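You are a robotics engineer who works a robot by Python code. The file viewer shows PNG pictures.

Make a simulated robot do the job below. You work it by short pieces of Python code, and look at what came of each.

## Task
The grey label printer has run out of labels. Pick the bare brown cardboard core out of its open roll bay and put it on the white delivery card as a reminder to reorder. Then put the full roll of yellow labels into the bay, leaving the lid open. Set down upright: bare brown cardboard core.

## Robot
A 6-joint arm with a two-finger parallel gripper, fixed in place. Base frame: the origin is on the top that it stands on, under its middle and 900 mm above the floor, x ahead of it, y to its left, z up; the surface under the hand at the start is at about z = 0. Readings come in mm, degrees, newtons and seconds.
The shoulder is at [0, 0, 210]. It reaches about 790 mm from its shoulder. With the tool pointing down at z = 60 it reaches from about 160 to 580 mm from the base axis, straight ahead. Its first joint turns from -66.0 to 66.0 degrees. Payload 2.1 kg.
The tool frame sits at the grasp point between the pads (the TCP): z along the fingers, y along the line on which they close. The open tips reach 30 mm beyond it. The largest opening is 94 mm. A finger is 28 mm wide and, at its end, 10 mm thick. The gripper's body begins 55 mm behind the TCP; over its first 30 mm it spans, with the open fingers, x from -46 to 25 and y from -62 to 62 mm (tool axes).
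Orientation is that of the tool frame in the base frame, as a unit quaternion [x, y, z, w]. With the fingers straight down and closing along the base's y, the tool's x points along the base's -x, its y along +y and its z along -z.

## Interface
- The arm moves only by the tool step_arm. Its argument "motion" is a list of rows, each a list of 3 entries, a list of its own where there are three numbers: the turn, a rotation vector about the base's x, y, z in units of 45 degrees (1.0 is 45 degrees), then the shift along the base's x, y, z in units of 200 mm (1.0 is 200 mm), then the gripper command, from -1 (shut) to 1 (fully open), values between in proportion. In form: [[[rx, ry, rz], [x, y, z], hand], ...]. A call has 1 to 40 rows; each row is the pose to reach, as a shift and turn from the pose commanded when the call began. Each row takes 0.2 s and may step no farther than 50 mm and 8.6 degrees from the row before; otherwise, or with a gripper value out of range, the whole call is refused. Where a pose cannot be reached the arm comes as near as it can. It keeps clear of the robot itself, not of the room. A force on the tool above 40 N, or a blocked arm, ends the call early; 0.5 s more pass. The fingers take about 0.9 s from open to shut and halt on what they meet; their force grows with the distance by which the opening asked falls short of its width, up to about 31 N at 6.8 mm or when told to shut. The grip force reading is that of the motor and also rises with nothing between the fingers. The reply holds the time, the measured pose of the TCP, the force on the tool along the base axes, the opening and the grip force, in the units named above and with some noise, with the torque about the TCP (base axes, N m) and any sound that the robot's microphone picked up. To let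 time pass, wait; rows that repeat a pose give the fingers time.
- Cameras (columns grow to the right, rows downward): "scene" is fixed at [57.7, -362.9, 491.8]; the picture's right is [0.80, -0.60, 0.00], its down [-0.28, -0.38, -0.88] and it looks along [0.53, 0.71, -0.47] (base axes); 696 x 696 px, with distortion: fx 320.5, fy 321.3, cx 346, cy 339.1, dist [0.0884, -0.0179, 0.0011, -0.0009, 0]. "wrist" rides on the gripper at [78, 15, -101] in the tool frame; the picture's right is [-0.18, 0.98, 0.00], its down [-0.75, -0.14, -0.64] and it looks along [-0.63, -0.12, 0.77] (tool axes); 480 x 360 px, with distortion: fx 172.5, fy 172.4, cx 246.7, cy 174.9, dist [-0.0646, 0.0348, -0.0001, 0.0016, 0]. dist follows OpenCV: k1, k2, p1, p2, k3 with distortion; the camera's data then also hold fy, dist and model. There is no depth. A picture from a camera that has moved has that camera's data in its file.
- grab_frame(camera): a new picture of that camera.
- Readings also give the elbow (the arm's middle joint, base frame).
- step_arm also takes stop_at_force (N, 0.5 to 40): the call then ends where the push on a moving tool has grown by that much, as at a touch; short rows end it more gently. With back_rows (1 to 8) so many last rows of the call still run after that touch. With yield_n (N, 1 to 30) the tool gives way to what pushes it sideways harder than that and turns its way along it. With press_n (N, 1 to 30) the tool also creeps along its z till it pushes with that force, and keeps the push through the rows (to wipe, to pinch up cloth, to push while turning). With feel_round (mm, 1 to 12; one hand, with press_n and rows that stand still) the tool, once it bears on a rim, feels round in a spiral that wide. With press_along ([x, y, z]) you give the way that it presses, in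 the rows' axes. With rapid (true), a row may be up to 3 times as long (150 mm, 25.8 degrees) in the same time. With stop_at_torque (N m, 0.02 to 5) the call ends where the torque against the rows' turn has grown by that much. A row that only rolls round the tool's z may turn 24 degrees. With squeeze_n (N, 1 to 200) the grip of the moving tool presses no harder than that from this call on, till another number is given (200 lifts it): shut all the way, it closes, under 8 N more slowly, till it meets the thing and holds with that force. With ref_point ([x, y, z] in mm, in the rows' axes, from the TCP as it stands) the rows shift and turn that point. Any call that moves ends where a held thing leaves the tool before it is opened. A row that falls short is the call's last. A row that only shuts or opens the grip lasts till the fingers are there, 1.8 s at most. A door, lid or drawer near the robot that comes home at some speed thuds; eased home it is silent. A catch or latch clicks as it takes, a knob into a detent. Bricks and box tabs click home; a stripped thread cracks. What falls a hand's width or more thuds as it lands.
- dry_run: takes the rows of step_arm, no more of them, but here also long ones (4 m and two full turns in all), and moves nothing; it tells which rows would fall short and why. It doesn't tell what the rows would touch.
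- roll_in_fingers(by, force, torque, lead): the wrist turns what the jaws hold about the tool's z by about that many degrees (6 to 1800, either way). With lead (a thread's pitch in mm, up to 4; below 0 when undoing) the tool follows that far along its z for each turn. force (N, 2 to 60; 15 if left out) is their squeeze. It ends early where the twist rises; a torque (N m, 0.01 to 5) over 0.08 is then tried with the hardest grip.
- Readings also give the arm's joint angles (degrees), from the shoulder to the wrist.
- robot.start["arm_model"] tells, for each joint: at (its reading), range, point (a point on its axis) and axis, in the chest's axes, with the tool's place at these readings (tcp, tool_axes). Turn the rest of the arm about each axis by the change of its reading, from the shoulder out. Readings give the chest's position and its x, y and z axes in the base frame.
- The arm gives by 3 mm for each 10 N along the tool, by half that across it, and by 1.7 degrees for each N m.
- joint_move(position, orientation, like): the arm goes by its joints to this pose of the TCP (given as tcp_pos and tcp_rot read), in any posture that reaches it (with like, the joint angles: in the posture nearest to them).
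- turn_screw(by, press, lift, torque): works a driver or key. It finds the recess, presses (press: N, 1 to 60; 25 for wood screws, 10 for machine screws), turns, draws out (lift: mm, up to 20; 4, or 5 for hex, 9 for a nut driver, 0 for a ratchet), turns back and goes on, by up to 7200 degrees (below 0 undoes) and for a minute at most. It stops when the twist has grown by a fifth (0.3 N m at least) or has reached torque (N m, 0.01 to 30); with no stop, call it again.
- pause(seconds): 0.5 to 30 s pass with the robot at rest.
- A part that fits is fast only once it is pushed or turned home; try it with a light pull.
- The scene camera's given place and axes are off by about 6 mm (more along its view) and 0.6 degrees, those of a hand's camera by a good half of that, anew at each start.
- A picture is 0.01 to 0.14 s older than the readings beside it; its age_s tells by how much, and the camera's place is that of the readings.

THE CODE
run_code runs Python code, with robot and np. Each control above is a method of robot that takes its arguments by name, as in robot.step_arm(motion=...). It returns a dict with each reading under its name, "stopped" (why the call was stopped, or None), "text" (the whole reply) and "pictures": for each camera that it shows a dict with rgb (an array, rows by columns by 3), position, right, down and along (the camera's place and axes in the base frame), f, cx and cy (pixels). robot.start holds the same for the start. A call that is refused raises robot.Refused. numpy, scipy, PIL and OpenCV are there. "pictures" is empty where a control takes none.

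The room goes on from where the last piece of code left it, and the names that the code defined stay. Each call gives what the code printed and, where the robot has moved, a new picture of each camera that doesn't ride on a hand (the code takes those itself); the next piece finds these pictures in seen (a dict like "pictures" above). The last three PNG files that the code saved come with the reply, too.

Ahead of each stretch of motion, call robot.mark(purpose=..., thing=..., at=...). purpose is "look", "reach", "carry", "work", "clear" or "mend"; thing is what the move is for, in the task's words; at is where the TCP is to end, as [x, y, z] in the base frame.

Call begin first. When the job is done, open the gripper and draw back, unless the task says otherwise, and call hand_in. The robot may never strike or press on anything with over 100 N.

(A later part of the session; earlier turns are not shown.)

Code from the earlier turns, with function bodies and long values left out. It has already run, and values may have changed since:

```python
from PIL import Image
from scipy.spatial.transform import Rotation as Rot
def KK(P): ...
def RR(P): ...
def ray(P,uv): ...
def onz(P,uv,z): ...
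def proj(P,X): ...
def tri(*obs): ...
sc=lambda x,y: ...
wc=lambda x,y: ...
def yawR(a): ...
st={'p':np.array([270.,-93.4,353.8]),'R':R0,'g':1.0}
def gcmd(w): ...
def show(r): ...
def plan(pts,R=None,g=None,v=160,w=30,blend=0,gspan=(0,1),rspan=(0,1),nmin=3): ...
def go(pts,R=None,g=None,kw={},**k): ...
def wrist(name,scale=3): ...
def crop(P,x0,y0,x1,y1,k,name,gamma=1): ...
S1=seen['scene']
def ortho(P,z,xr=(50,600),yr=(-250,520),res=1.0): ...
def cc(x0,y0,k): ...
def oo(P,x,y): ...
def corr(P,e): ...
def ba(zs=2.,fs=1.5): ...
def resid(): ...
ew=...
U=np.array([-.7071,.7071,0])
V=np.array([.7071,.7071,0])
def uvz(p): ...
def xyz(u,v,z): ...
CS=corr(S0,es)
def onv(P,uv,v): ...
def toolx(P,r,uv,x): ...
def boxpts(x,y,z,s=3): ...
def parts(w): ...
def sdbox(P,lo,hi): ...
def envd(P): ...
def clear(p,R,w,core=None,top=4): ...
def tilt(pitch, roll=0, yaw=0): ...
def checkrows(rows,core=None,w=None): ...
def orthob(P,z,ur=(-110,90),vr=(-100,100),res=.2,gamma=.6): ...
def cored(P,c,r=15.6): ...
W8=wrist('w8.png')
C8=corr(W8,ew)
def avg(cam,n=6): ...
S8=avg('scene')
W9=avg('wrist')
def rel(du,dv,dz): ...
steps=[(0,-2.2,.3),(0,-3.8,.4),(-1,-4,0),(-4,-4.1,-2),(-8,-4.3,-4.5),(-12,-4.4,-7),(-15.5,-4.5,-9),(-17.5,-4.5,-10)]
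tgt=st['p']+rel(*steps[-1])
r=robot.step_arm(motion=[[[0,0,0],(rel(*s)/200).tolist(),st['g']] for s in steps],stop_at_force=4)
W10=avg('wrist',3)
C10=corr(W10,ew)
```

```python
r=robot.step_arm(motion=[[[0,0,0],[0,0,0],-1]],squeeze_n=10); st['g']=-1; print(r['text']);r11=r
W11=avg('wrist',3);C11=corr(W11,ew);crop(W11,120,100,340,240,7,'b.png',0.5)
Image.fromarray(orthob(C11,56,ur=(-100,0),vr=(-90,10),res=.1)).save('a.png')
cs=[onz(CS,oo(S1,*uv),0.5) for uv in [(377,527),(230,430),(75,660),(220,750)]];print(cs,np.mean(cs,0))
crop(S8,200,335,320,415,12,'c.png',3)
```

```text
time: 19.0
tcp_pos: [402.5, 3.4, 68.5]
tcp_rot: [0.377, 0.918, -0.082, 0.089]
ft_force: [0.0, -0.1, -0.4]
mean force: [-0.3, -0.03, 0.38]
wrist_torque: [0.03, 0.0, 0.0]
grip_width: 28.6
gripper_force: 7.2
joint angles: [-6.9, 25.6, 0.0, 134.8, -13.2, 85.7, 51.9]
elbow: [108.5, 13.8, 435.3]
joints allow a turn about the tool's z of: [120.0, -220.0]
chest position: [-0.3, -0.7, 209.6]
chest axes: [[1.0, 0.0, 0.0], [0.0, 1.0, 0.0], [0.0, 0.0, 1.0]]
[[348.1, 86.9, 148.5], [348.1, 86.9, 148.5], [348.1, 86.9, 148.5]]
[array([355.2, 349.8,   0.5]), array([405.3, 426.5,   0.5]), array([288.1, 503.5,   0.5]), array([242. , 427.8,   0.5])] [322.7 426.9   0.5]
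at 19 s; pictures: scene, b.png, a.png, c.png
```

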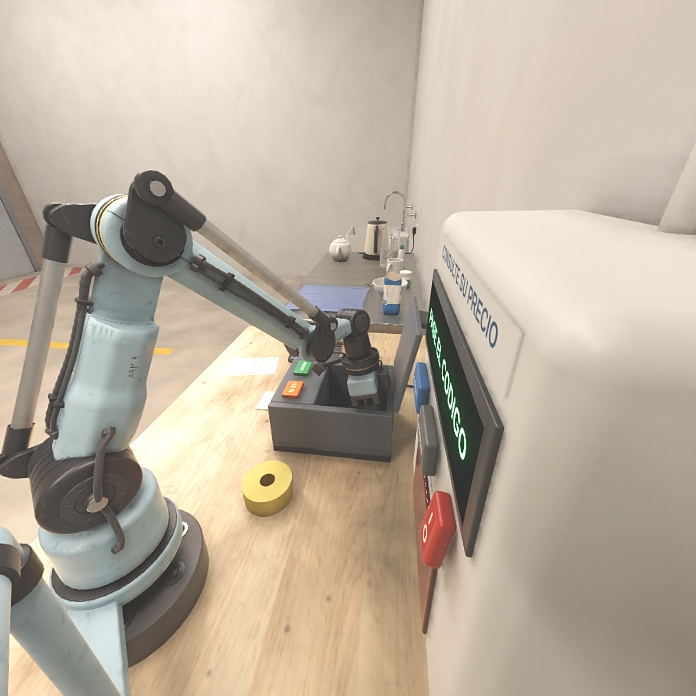

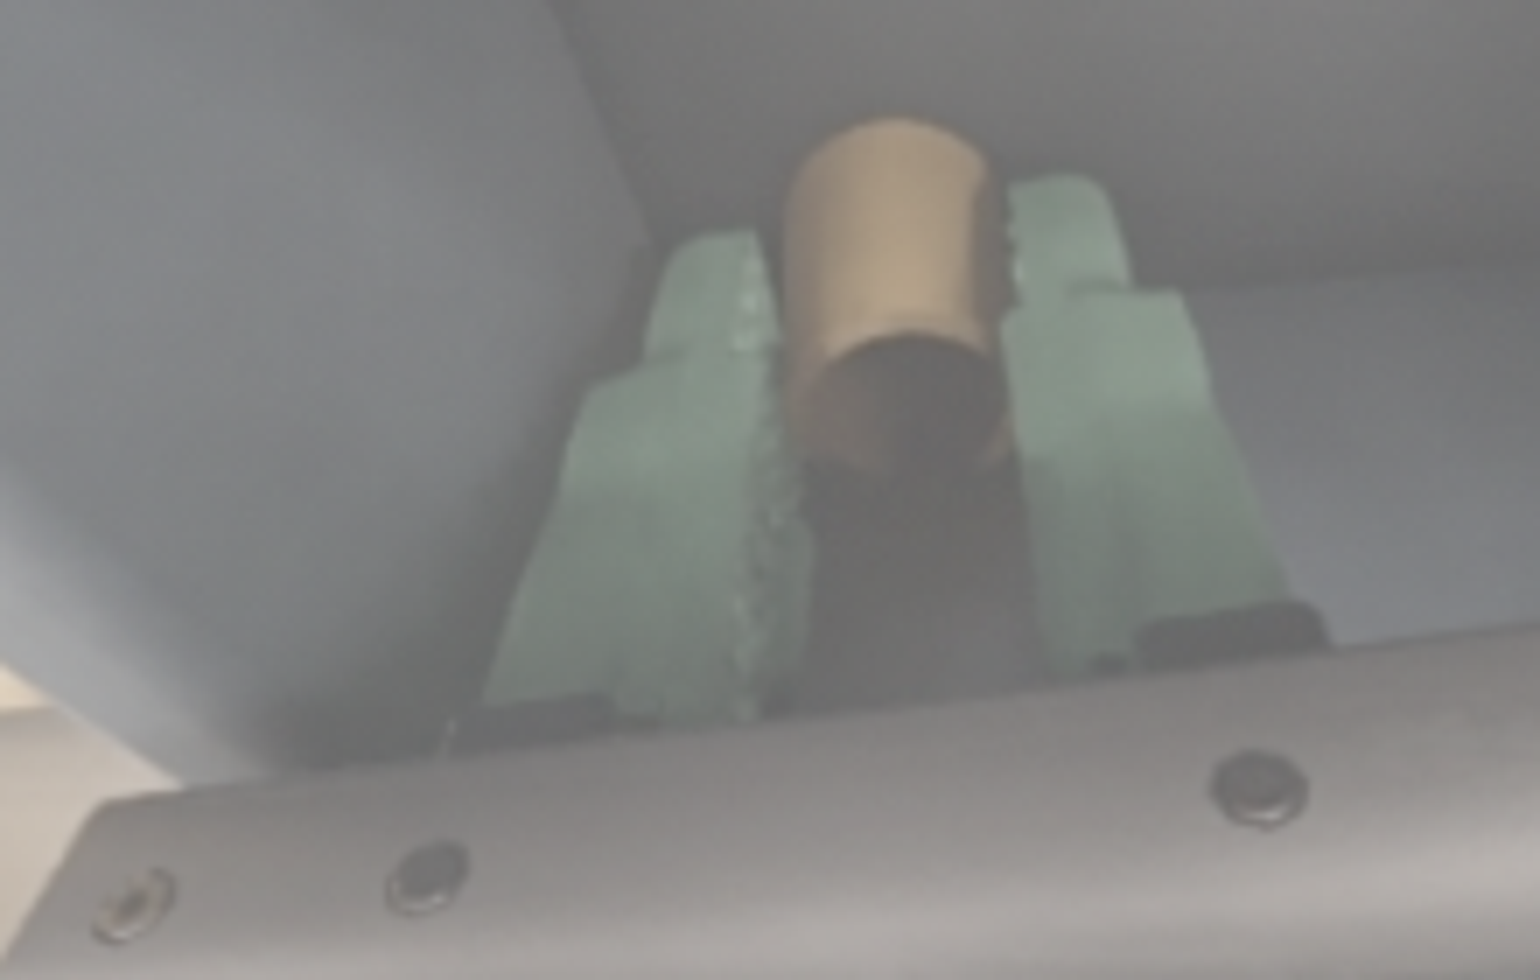

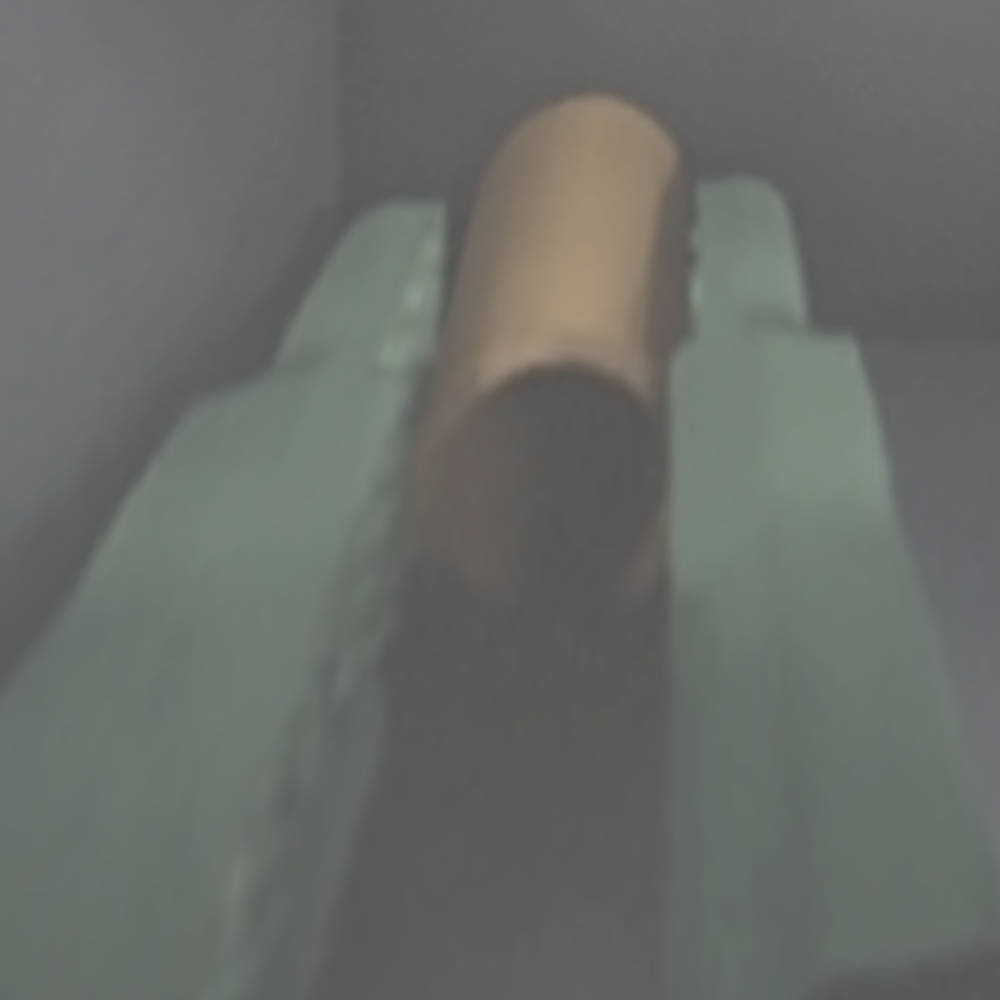

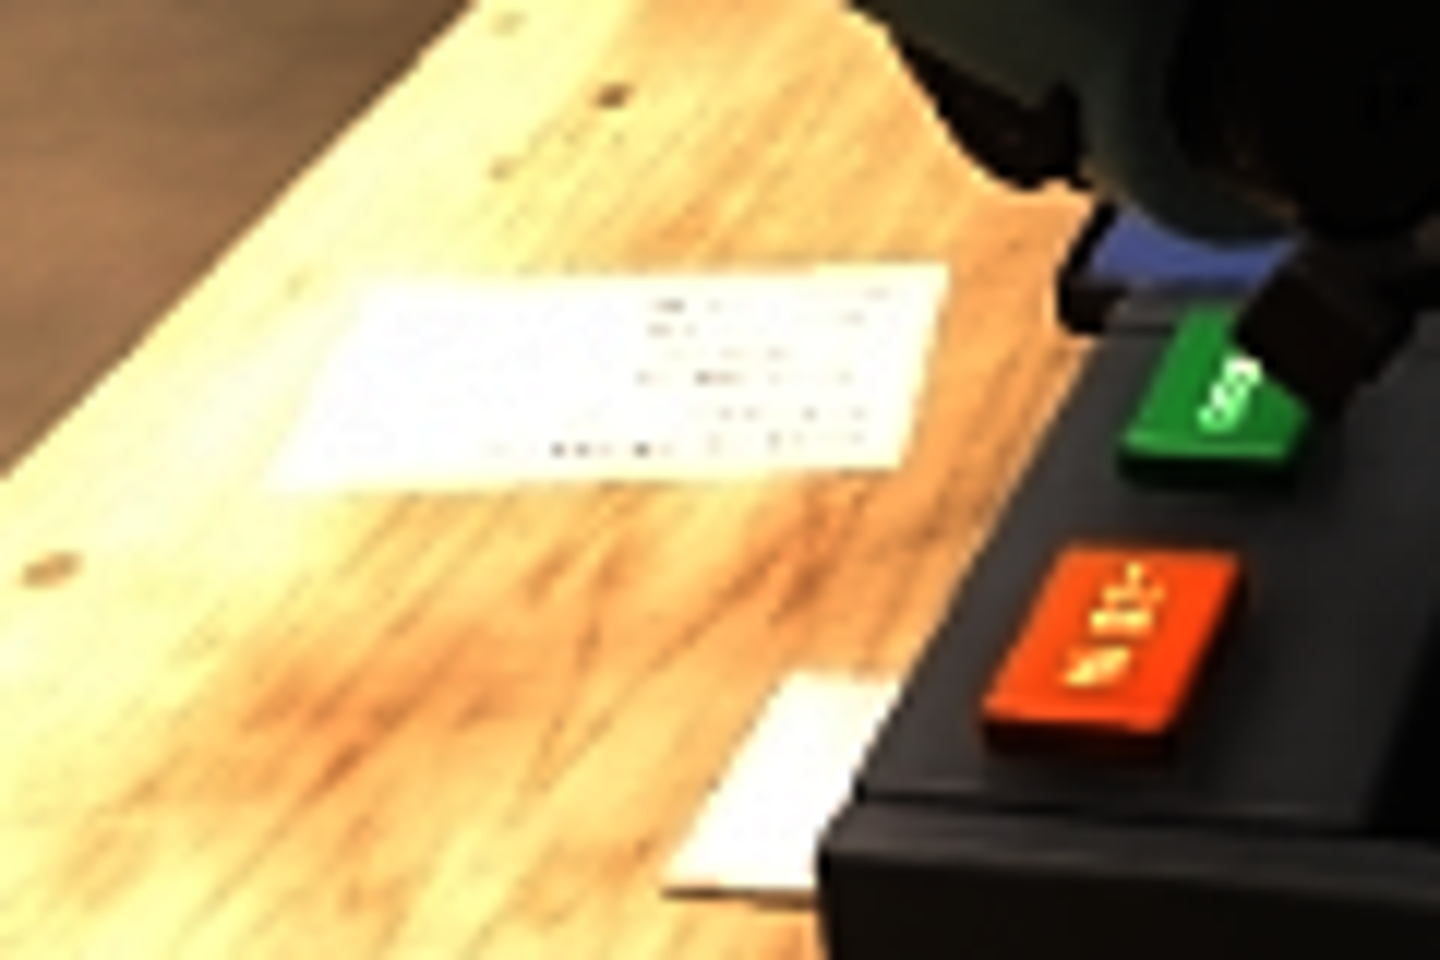

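```python
Rc=Rot.from_euler('z',50,degrees=True)*tilt(13,0)
path=[xyz(-30,-26,125),xyz(-5,-5,220),[345,290,210],[316,424,110]]
kwp=dict(R=Rc,v=190,blend=[30,55,80],rspan=(.2,.9))
rows,*_=plan(path,**kwp)
checkrows(rows,w=29)
d=robot.dry_run(motion=rows);print(d['text'])
rows2,*_=plan([[315,426,46]],Rc);print(robot.dry_run(motion=rows2[-1:])['text'])
```

```text
[-39.7 -33.7  72.1] [(7.2, 'upN', 'near'), (7.9, 'tipF', 'back'), (8.0, 'tipN', 'back')]
[-38.  -32.4  81.4] [(8.5, 'upN', 'near'), (9.6, 'tipF', 'back'), (9.7, 'tipN', 'back')]
[-35.2 -30.2  96.3] [(10.7, 'upN', 'near'), (12.3, 'tipF', 'back'), (12.4, 'tipN', 'back')]
[-31.4 -27.1 116. ] [(13.9, 'upN', 'near'), (15.8, 'tipN', 'near'), (16.2, 'tipF', 'back')]
[-26.  -22.6 139.7] [(20.2, 'tipN', 'near'), (21.5, 'tipF', 'back'), (21.7, 'tipN', 'back')]
[-19.  -16.8 166.7] [(34.4, 'tipN', 'near'), (37.6, 'tipF', 'back'), (40.0, 'tipF', 'lid')]
[ -8.   -8.3 194.9] [(55.2, 'tipN', 'lid'), (56.4, 'tipF', 'lid'), (59.8, 'motor', 'lid')]
[ 14.8   7.3 214. ] [(77.4, 'tipF', 'far'), (78.1, 'tipF', 'front'), (79.0, 'tipN', 'lid')]
[ 44.7  26.6 217.6] [(70.5, 'tipF', 'front'), (72.1, 'tipF', 'btn'), (73.1, 'tipF', 'far')]
[ 76.2  46.6 216.1] [(59.7, 'tipF', 'btn'), (63.9, 'tipN', 'btn'), (68.4, 'tipF', 'front')]
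[108.1  66.9 214.6] [(59.7, 'tipF', 'btn'), (60.0, 'tipN', 'btn'), (67.1, 'tipF', 'far')]
[140.1  87.2 213. ] [(58.5, 'tipN', 'btn'), (67.2, 'tipF', 'btn'), (67.3, 'tipN', 'far')]
[171.2 107.1 208.4] [(63.4, 'tipN', 'btn'), (64.1, 'tipN', 'far'), (64.1, 'tipN', 'front')]
[200.5 125.8 199. ] [(68.2, 'tipN', 'far'), (68.2, 'tipN', 'front'), (79.1, 'tipN', 'btn')]
[226.9 142.7 185.7] [(82.0, 'tipN', 'far'), (82.0, 'tipN', 'front'), (98.9, 'upN', 'far')]
[249.9 157.4 169.7] [(100.9, 'tipN', 'far'), (100.9, 'tipN', 'front'), (109.6, 'upN', 'far')]
[269.3 170.  153.2] [(98.7, 'tipF', 'floor'), (98.9, 'tipN', 'floor'), (121.3, 'tipN', 'far')]
[286.1 180.8 138.6] [(84.2, 'tipF', 'floor'), (84.2, 'tipN', 'floor'), (113.2, 'upF', 'floor')]
[299.9 189.7 126.7] [(72.3, 'tipF', 'floor'), (72.3, 'tipN', 'floor'), (101.3, 'upF', 'floor')]
[310.3 196.3 117.6] [(63.3, 'tipF', 'floor'), (63.3, 'tipN', 'floor'), (92.3, 'upF', 'floor')]
[316.8 200.6 112. ] [(57.6, 'tipF', 'floor'), (57.6, 'tipN', 'floor'), (86.6, 'upF', 'floor')]
[319.1 202.  110. ] [(55.6, 'tipF', 'floor'), (55.6, 'tipN', 'floor'), (84.6, 'upF', 'floor')]
every row is in reach
every row is in reach
at 19 s; pictures: scene
```

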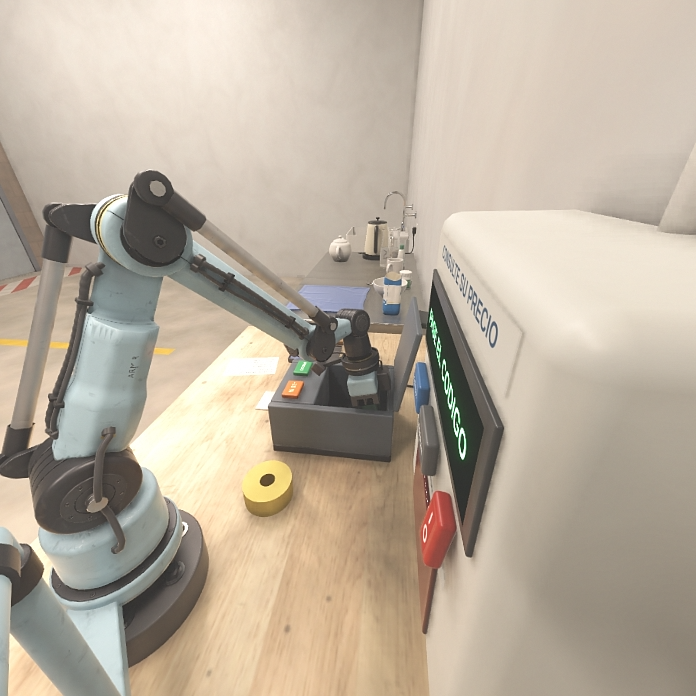

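```python
robot.mark(purpose='carry',thing='bare brown cardboard core',at=[315,426,47])
r=go(path,**kwp);r12=r
W12=avg('wrist',3);C12=corr(W12,ew);crop(W12,0,0,480,360,3,'b.png',1.3)
Image.fromarray(ortho(C12,0.5,xr=(200,450),yr=(300,550),res=.25)).save('a.png')
S12=avg('scene',4);crop(S12,200,290,320,400,11,'c.png',1.2)
```

```text
time: 23.9
tcp_pos: [316.0, 424.7, 109.7]
tcp_rot: [-0.042, 0.993, 0.006, 0.113]
ft_force: [0.0, -0.5, 0.3]
wrist_torque: [0.06, -0.02, -0.01]
grip_width: 28.1
gripper_force: 8.7
joint angles: [-57.2, 42.4, 0.0, 112.0, -10.3, 82.0, 53.0]
elbow: [91.8, 141.1, 395.5]
joints allow a turn about the tool's z of: [120.0, -220.0]
chest position: [-0.3, -0.7, 209.6]
chest axes: [[1.0, 0.0, 0.0], [0.0, 1.0, 0.0], [0.0, 0.0, 1.0]]
[[214.6, 430.4, 191.3], [214.6, 430.4, 191.3], [214.6, 430.4, 191.3]]
at 24 s; pictures: scene, b.png, a.png, c.png
```

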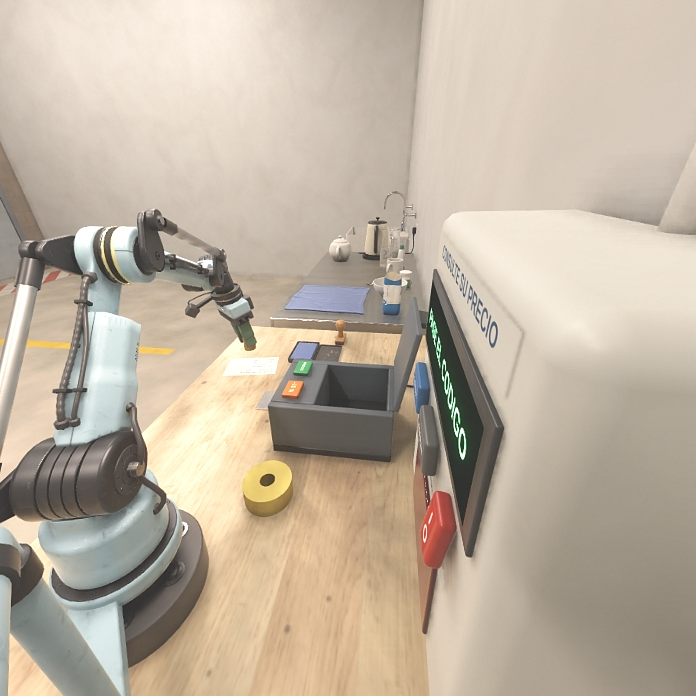

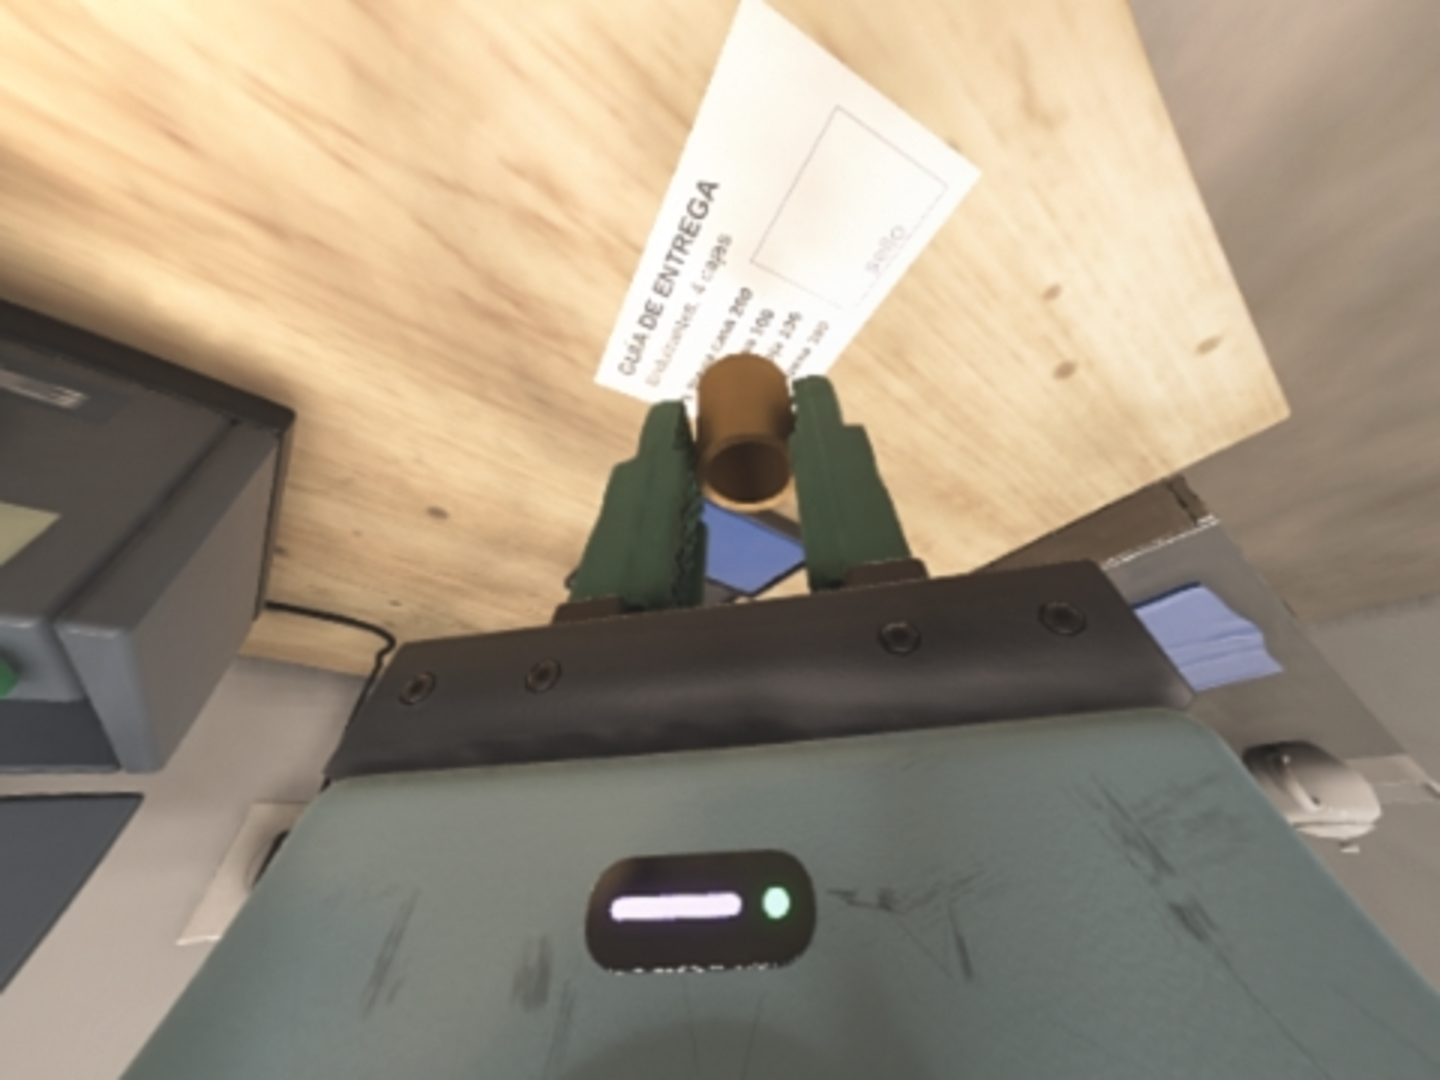

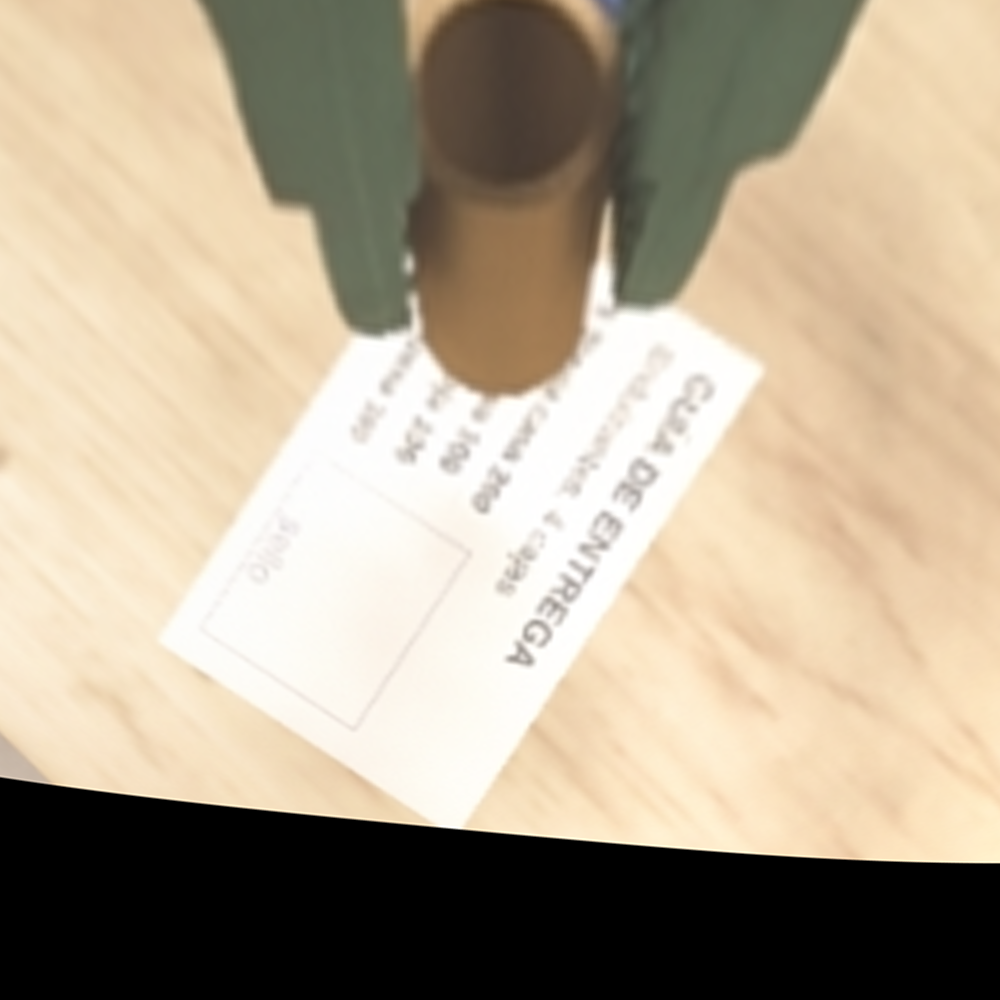

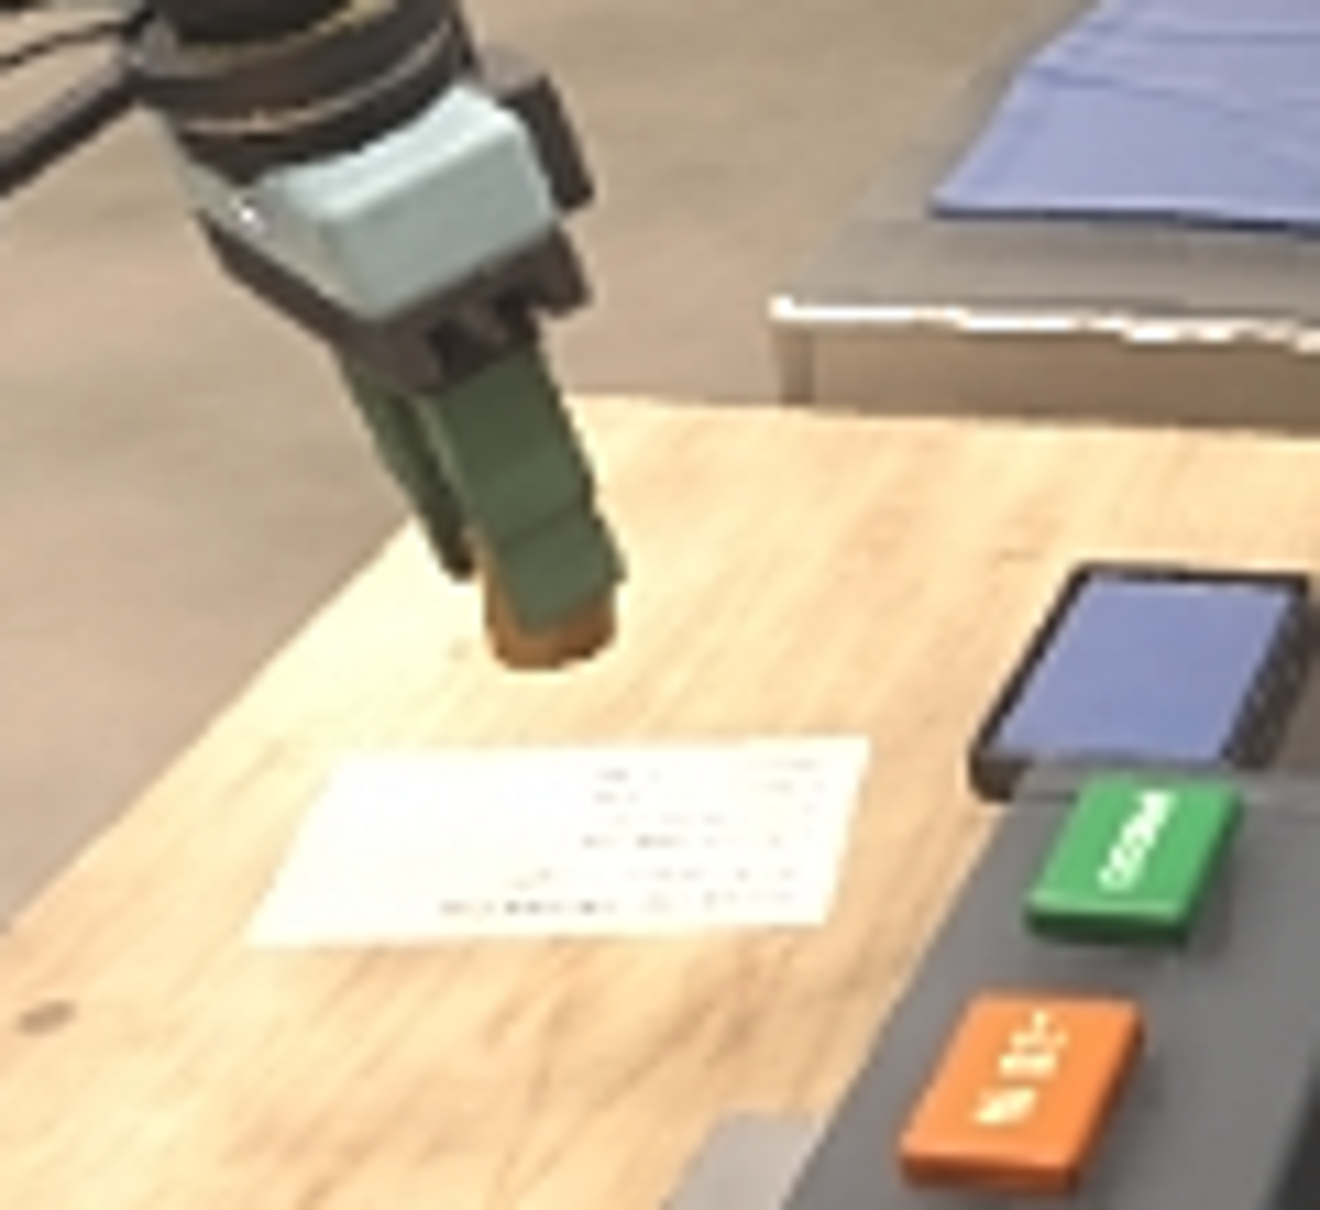

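```python
robot.mark(purpose='carry',thing='bare brown cardboard core',at=[316,432,48])
r=go([[316,432,55]],v=90)
r=robot.step_arm(motion=[[[0,0,0],[0,0,-1.5*k/200],-1] for k in range(1,9)],stop_at_force=2.5);print(r['text'])
st['p']=np.array(r['tcp_pos']) if r['stopped'] else st['p']+[0,0,-12]
W13=avg('wrist',3);C13=corr(W13,ew);crop(W13,120,60,360,240,6,'b.png',1.0)
S13=avg('scene',4);crop(S13,200,290,320,400,11,'c.png',1.2)
```

```text
time: 25.3
tcp_pos: [314.9, 432.4, 54.2]
tcp_rot: [-0.042, 0.993, 0.006, 0.113]
ft_force: [0.2, 0.4, 0.0]
wrist_torque: [0.01, 0.0, 0.01]
grip_width: 28.1
gripper_force: 8.3
joint angles: [-57.8, 49.7, 0.0, 120.2, -10.4, 82.1, 53.5]
elbow: [103.3, 160.1, 372.5]
joints allow a turn about the tool's z of: [110.0, -220.0]
chest position: [-0.3, -0.7, 209.6]
chest axes: [[1.0, 0.0, 0.0], [0.0, 1.0, 0.0], [0.0, 0.0, 1.0]]
time: 27.1
tcp_pos: [316.0, 432.7, 48.0]
tcp_rot: [-0.042, 0.993, 0.007, 0.113]
ft_force: [0.1, 0.6, 0.7]
wrist_torque: [-0.01, 0.02, 0.0]
grip_width: 28.1
gripper_force: 8.7
joint angles: [-57.6, 50.5, 0.0, 121.2, -10.3, 82.0, 53.4]
elbow: [107.5, 163.7, 370.8]
joints allow a turn about the tool's z of: [110.0, -220.0]
chest position: [-0.3, -0.7, 209.6]
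chest axes: [[1.0, 0.0, 0.0], [0.0, 1.0, 0.0], [0.0, 0.0, 1.0]]
stopped in row 6: the force on the tool changed by as much as was asked; the commanded pose now lies on the row's line, as far along as the tool got
[[216.5, 436.9, 129.2], [216.5, 436.9, 129.2], [216.5, 436.9, 129.2]]
at 27 s; pictures: scene, b.png, c.png
```

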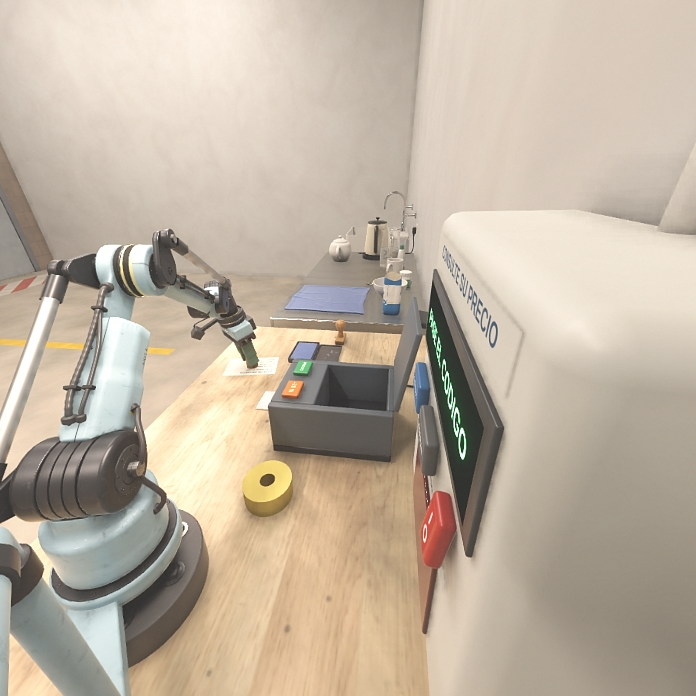

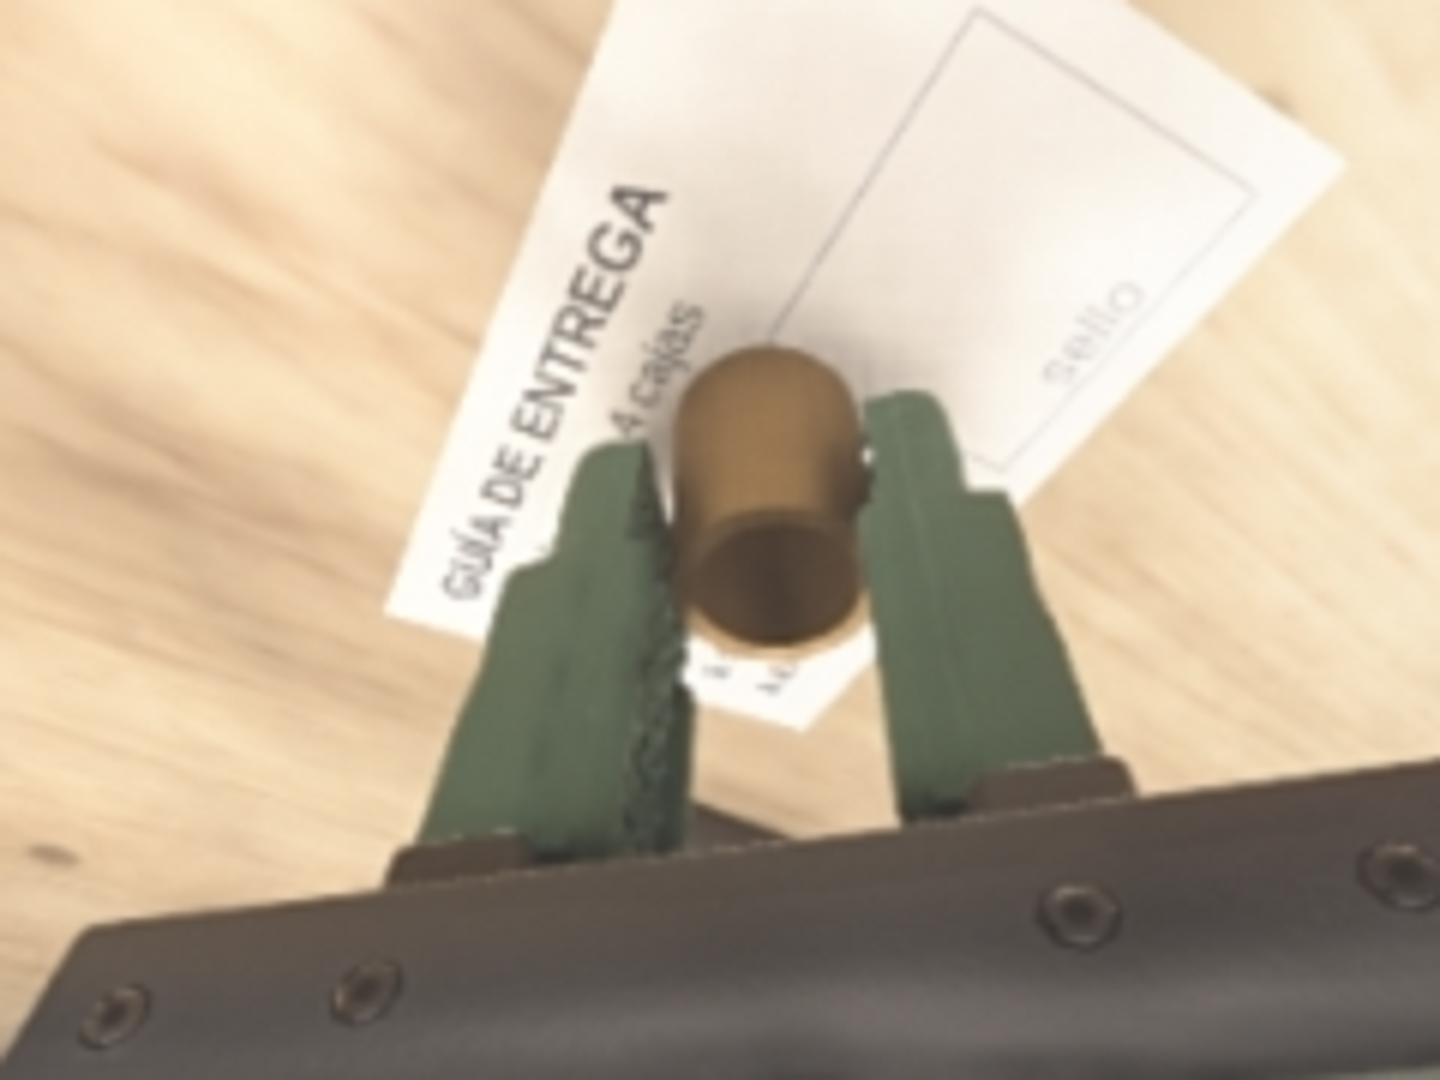

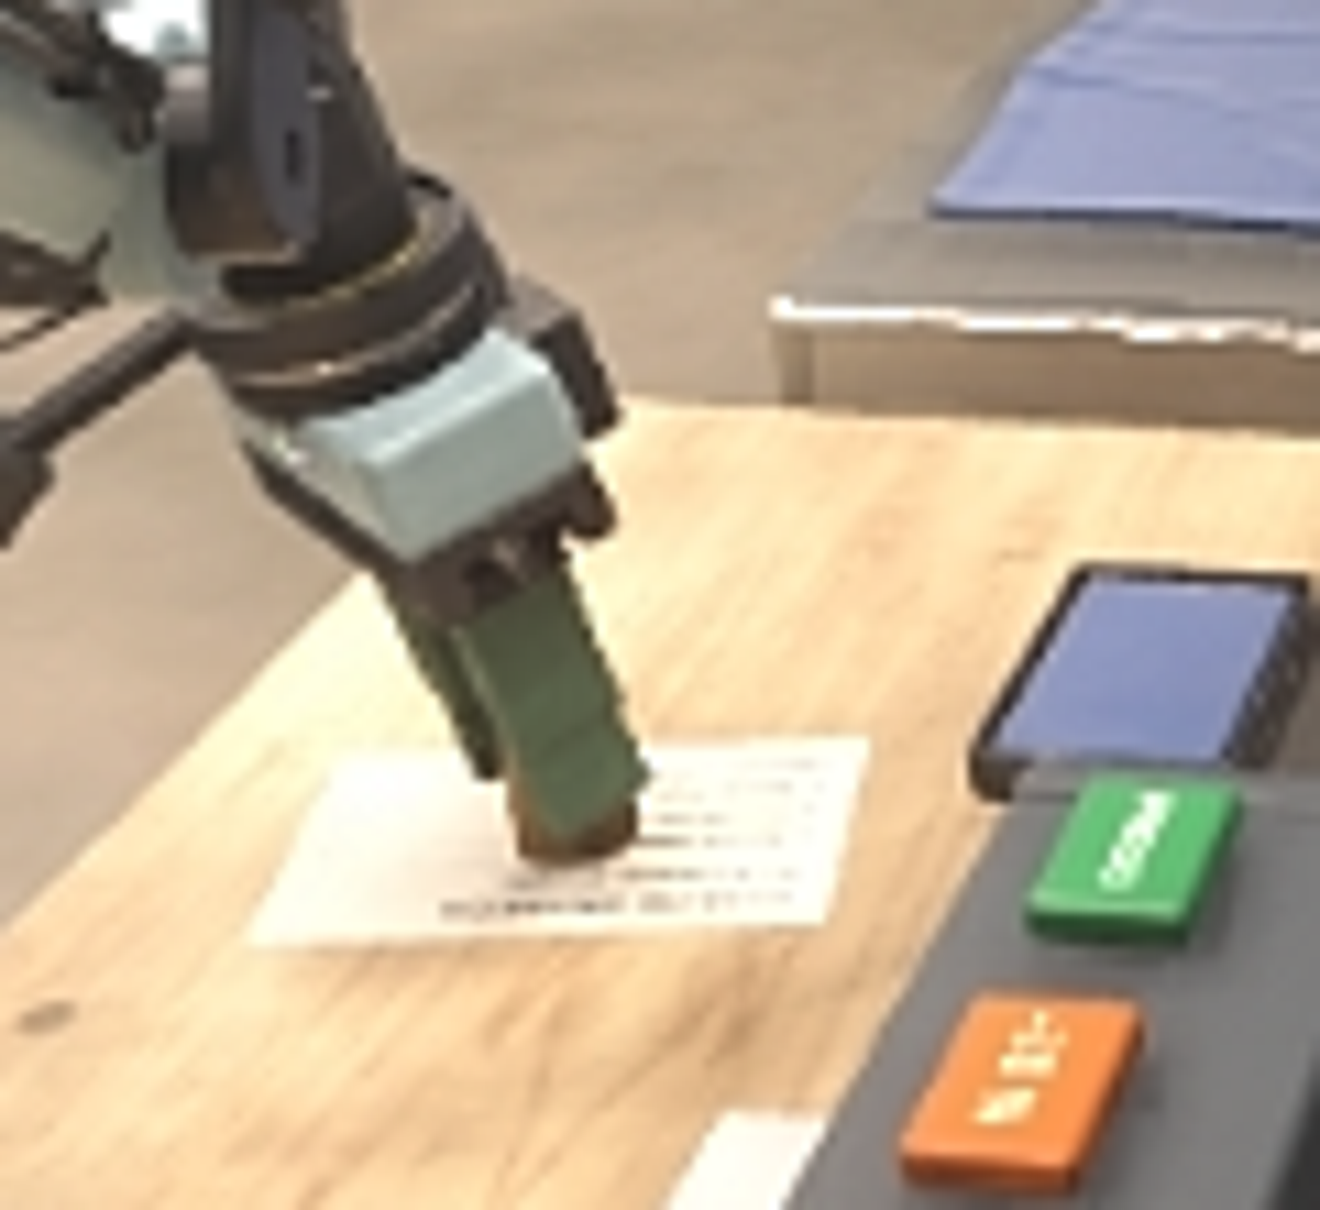

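```python
g_old=st['g'];st['g']=gcmd(50)
path=[st['p']+[-8,0,90],[270,300,200],[195,40,200],[189,21,125]]
kwp=dict(R=yawR(-45),g=1.0,v=200,blend=[45,70,50],rspan=(.12,.85),gspan=(.1,.7))
rows,*_=plan(path,**kwp)
checkrows(rows)
last=[rows[-1][0],((np.array([189,21,40])-st['p'])/200).tolist(),1]
print(robot.dry_run(motion=rows+[last])['text'])
robot.mark(purpose='clear',thing='bare brown cardboard core',at=path[0].tolist())
r=robot.step_arm(motion=[[[0,0,0],[0,0,0],gcmd(50)]]);print(r['text'])
W14=wrist('b.png')
```

```text
[325.5 208.   51.4] [(-3.0, 'tipF', 'floor'), (-3.0, 'tipN', 'floor'), (26.0, 'upF', 'floor')]
[326.1 207.3  61.1] [(6.7, 'tipF', 'floor'), (6.7, 'tipN', 'floor'), (35.7, 'upF', 'floor')]
[327.1 206.4  76.5] [(22.2, 'tipF', 'floor'), (22.2, 'tipN', 'floor'), (51.2, 'upF', 'floor')]
[328.3 205.   97.1] [(42.7, 'tipF', 'floor'), (42.7, 'tipN', 'floor'), (71.7, 'upF', 'floor')]
[327.3 199.3 121.3] [(66.9, 'tipN', 'floor'), (67.0, 'tipF', 'floor'), (95.9, 'upN', 'floor')]
[320.2 183.8 144.3] [(89.8, 'tipN', 'floor'), (90.3, 'tipF', 'floor'), (118.9, 'upN', 'floor')]
[307.  159.4 160.1] [(105.5, 'tipN', 'floor'), (106.4, 'tipF', 'floor'), (129.7, 'tipN', 'far')]
[291.7 131.8 174.2] [(107.4, 'tipN', 'far'), (107.4, 'tipN', 'front'), (118.6, 'upN', 'far')]
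[275.  101.8 186.6] [(94.2, 'tipN', 'far'), (94.2, 'tipN', 'front'), (106.6, 'tipN', 'btn')]
[257.2  69.6 195.2] [(85.0, 'tipN', 'front'), (90.8, 'tipN', 'far'), (94.5, 'tipN', 'btn')]
[238.8  36.2 199.5] [(75.7, 'tipN', 'front'), (82.6, 'tipN', 'btn'), (99.7, 'upN', 'front')]
[220.2   2.6 200. ] [(66.3, 'tipN', 'front'), (70.4, 'tipN', 'btn'), (72.4, 'tipN', 'near')]
[201.9 -30.5 200. ] [(59.5, 'tipN', 'front'), (59.5, 'tipN', 'near'), (61.7, 'tipN', 'btn')]
[184.3 -62.5 200. ] [(61.1, 'tipN', 'front'), (61.1, 'tipN', 'near'), (63.0, 'tipF', 'front')]
[167.5 -92.8 200. ] [(53.1, 'tipF', 'btn'), (57.2, 'tipF', 'front'), (63.0, 'tipF', 'near')]
[ 152.1 -120.8  199.4] [(47.0, 'tipF', 'btn'), (55.6, 'tipF', 'front'), (55.6, 'tipF', 'near')]
[ 139.1 -144.5  189.9] [(43.0, 'tipF', 'btn'), (46.1, 'tipF', 'front'), (46.1, 'tipF', 'near')]
[ 131.  -159.3  171.7] [(33.5, 'tipF', 'front'), (33.5, 'tipF', 'near'), (41.3, 'tipF', 'btn')]
[ 127.4 -166.2  152.7] [(27.1, 'tipF', 'front'), (27.1, 'tipF', 'near'), (43.7, 'tipF', 'btn')]
[ 125.5 -169.7  137.7] [(29.2, 'tipF', 'front'), (29.2, 'tipF', 'near'), (34.3, 'upF', 'front')]
[ 124.4 -172.   128.3] [(30.5, 'upF', 'front'), (30.5, 'upF', 'near'), (31.5, 'tipF', 'front')]
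[ 124.  -172.7  125. ] [(29.8, 'upF', 'front'), (29.8, 'upF', 'near'), (32.2, 'tipF', 'front')]
every row is in reach
time: 27.9
tcp_pos: [316.0, 432.7, 48.0]
tcp_rot: [-0.042, 0.993, 0.006, 0.113]
ft_force: [-0.8, 0.5, -0.1]
mean force: [-0.19, 0.07, 0.11]
wrist_torque: [-0.02, 0.0, 0.03]
grip_width: 50.4
gripper_force: 0.1
joint angles: [-57.6, 50.5, 0.0, 121.2, -10.3, 82.0, 53.4]
elbow: [107.5, 163.7, 370.8]
joints allow a turn about the tool's z of: [110.0, -220.0]
chest position: [-0.3, -0.7, 209.6]
chest axes: [[1.0, 0.0, 0.0], [0.0, 1.0, 0.0], [0.0, 0.0, 1.0]]
at 28 s; pictures: scene, b.png
```

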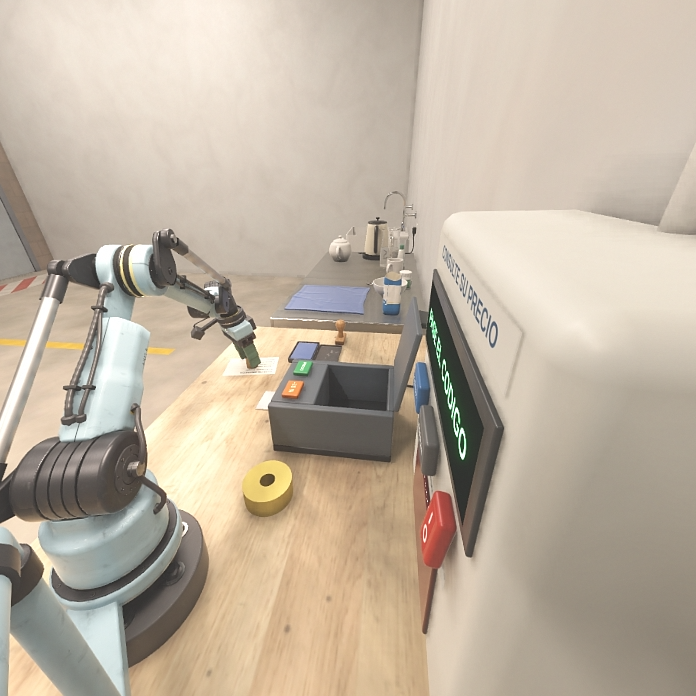

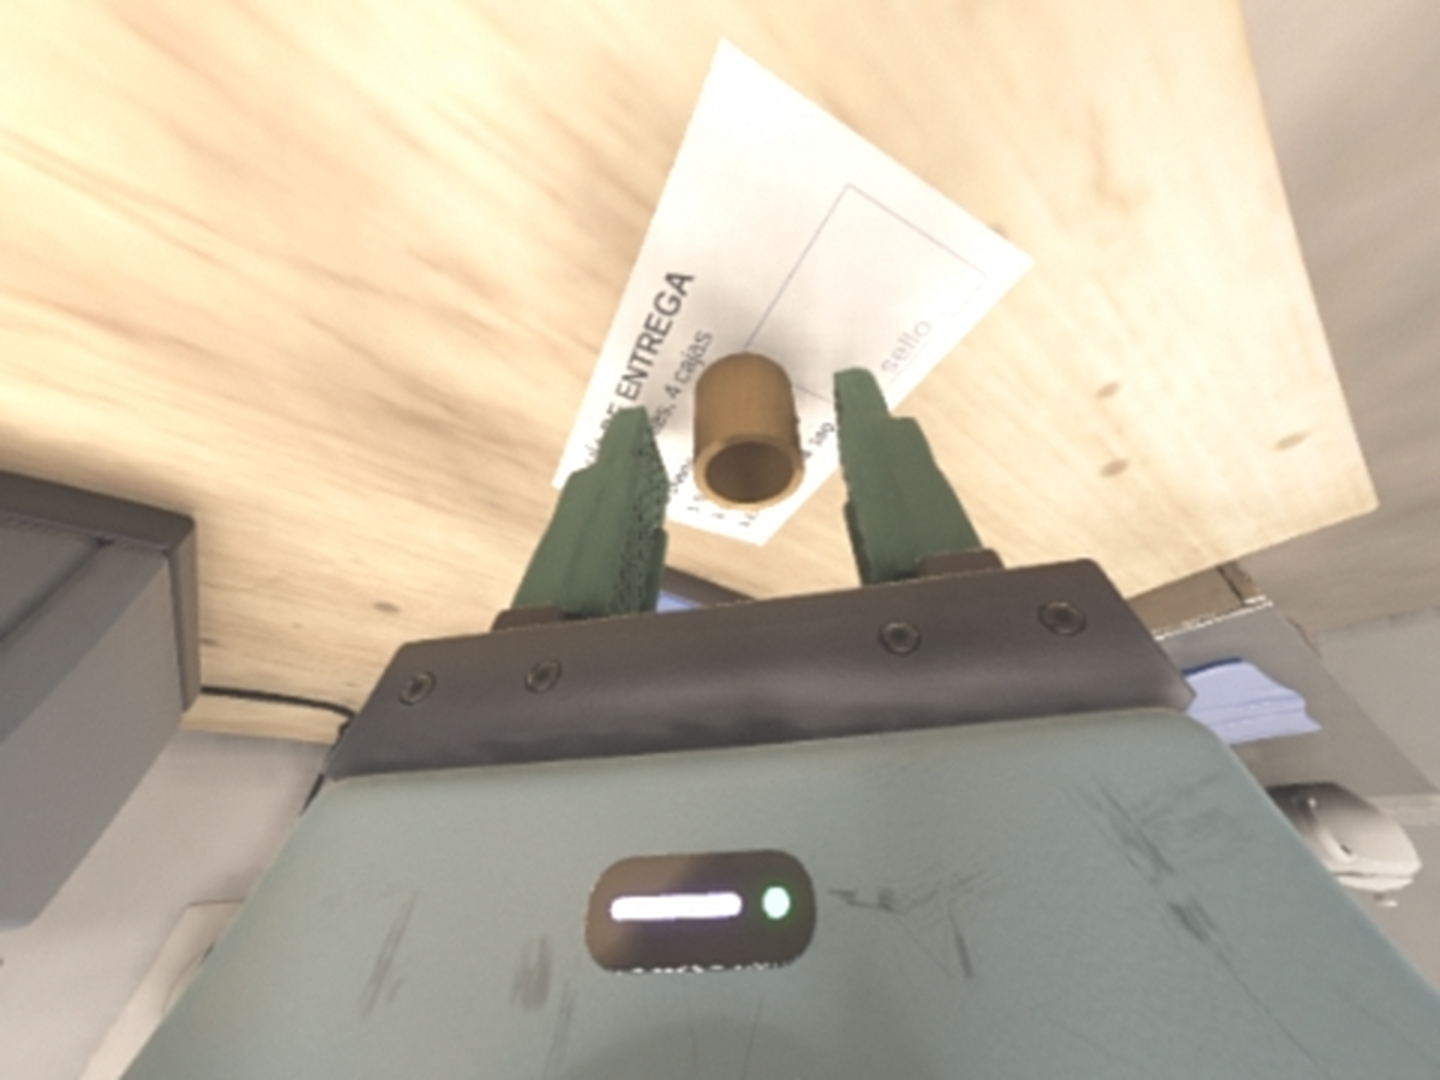

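```python
robot.mark(purpose='reach',thing='full roll of yellow labels',at=[189,21,40])
path[-1]=[189,21,105]
r=go(path,**kwp);r15=r
W15=avg('wrist',3);C15=corr(W15,ew);crop(W15,0,0,480,360,3,'b.png')
Image.fromarray(orthob(C15,34,ur=(50,200),vr=(-250,-70),res=.15,gamma=1)).save('a.png')
print(uvz(np.array(r['tcp_pos'])),uvz(C15['position']))
```

```text
time: 32.6
tcp_pos: [188.8, 20.7, 106.4]
tcp_rot: [0.381, 0.925, 0.002, 0.001]
ft_force: [-0.1, 0.3, 0.0]
wrist_torque: [-0.02, -0.02, 0.02]
grip_width: 94.0
gripper_force: 0.1
joint angles: [-6.0, -31.0, 0.0, 119.3, 0.1, 89.8, 50.8]
elbow: [-130.9, -15.0, 424.8]
joints allow a turn about the tool's z of: [120.0, -220.0]
chest position: [-0.3, -0.7, 209.6]
chest axes: [[1.0, 0.0, 0.0], [0.0, 1.0, 0.0], [0.0, 0.0, 1.0]]
[[143.1, 84.8, 206.5], [143.1, 84.8, 206.5], [143.1, 84.8, 206.5]]
[ 123.9 -173.1  106.4] [ 198.3 -160.4  204.7]
at 33 s; pictures: scene, b.png, a.png
```

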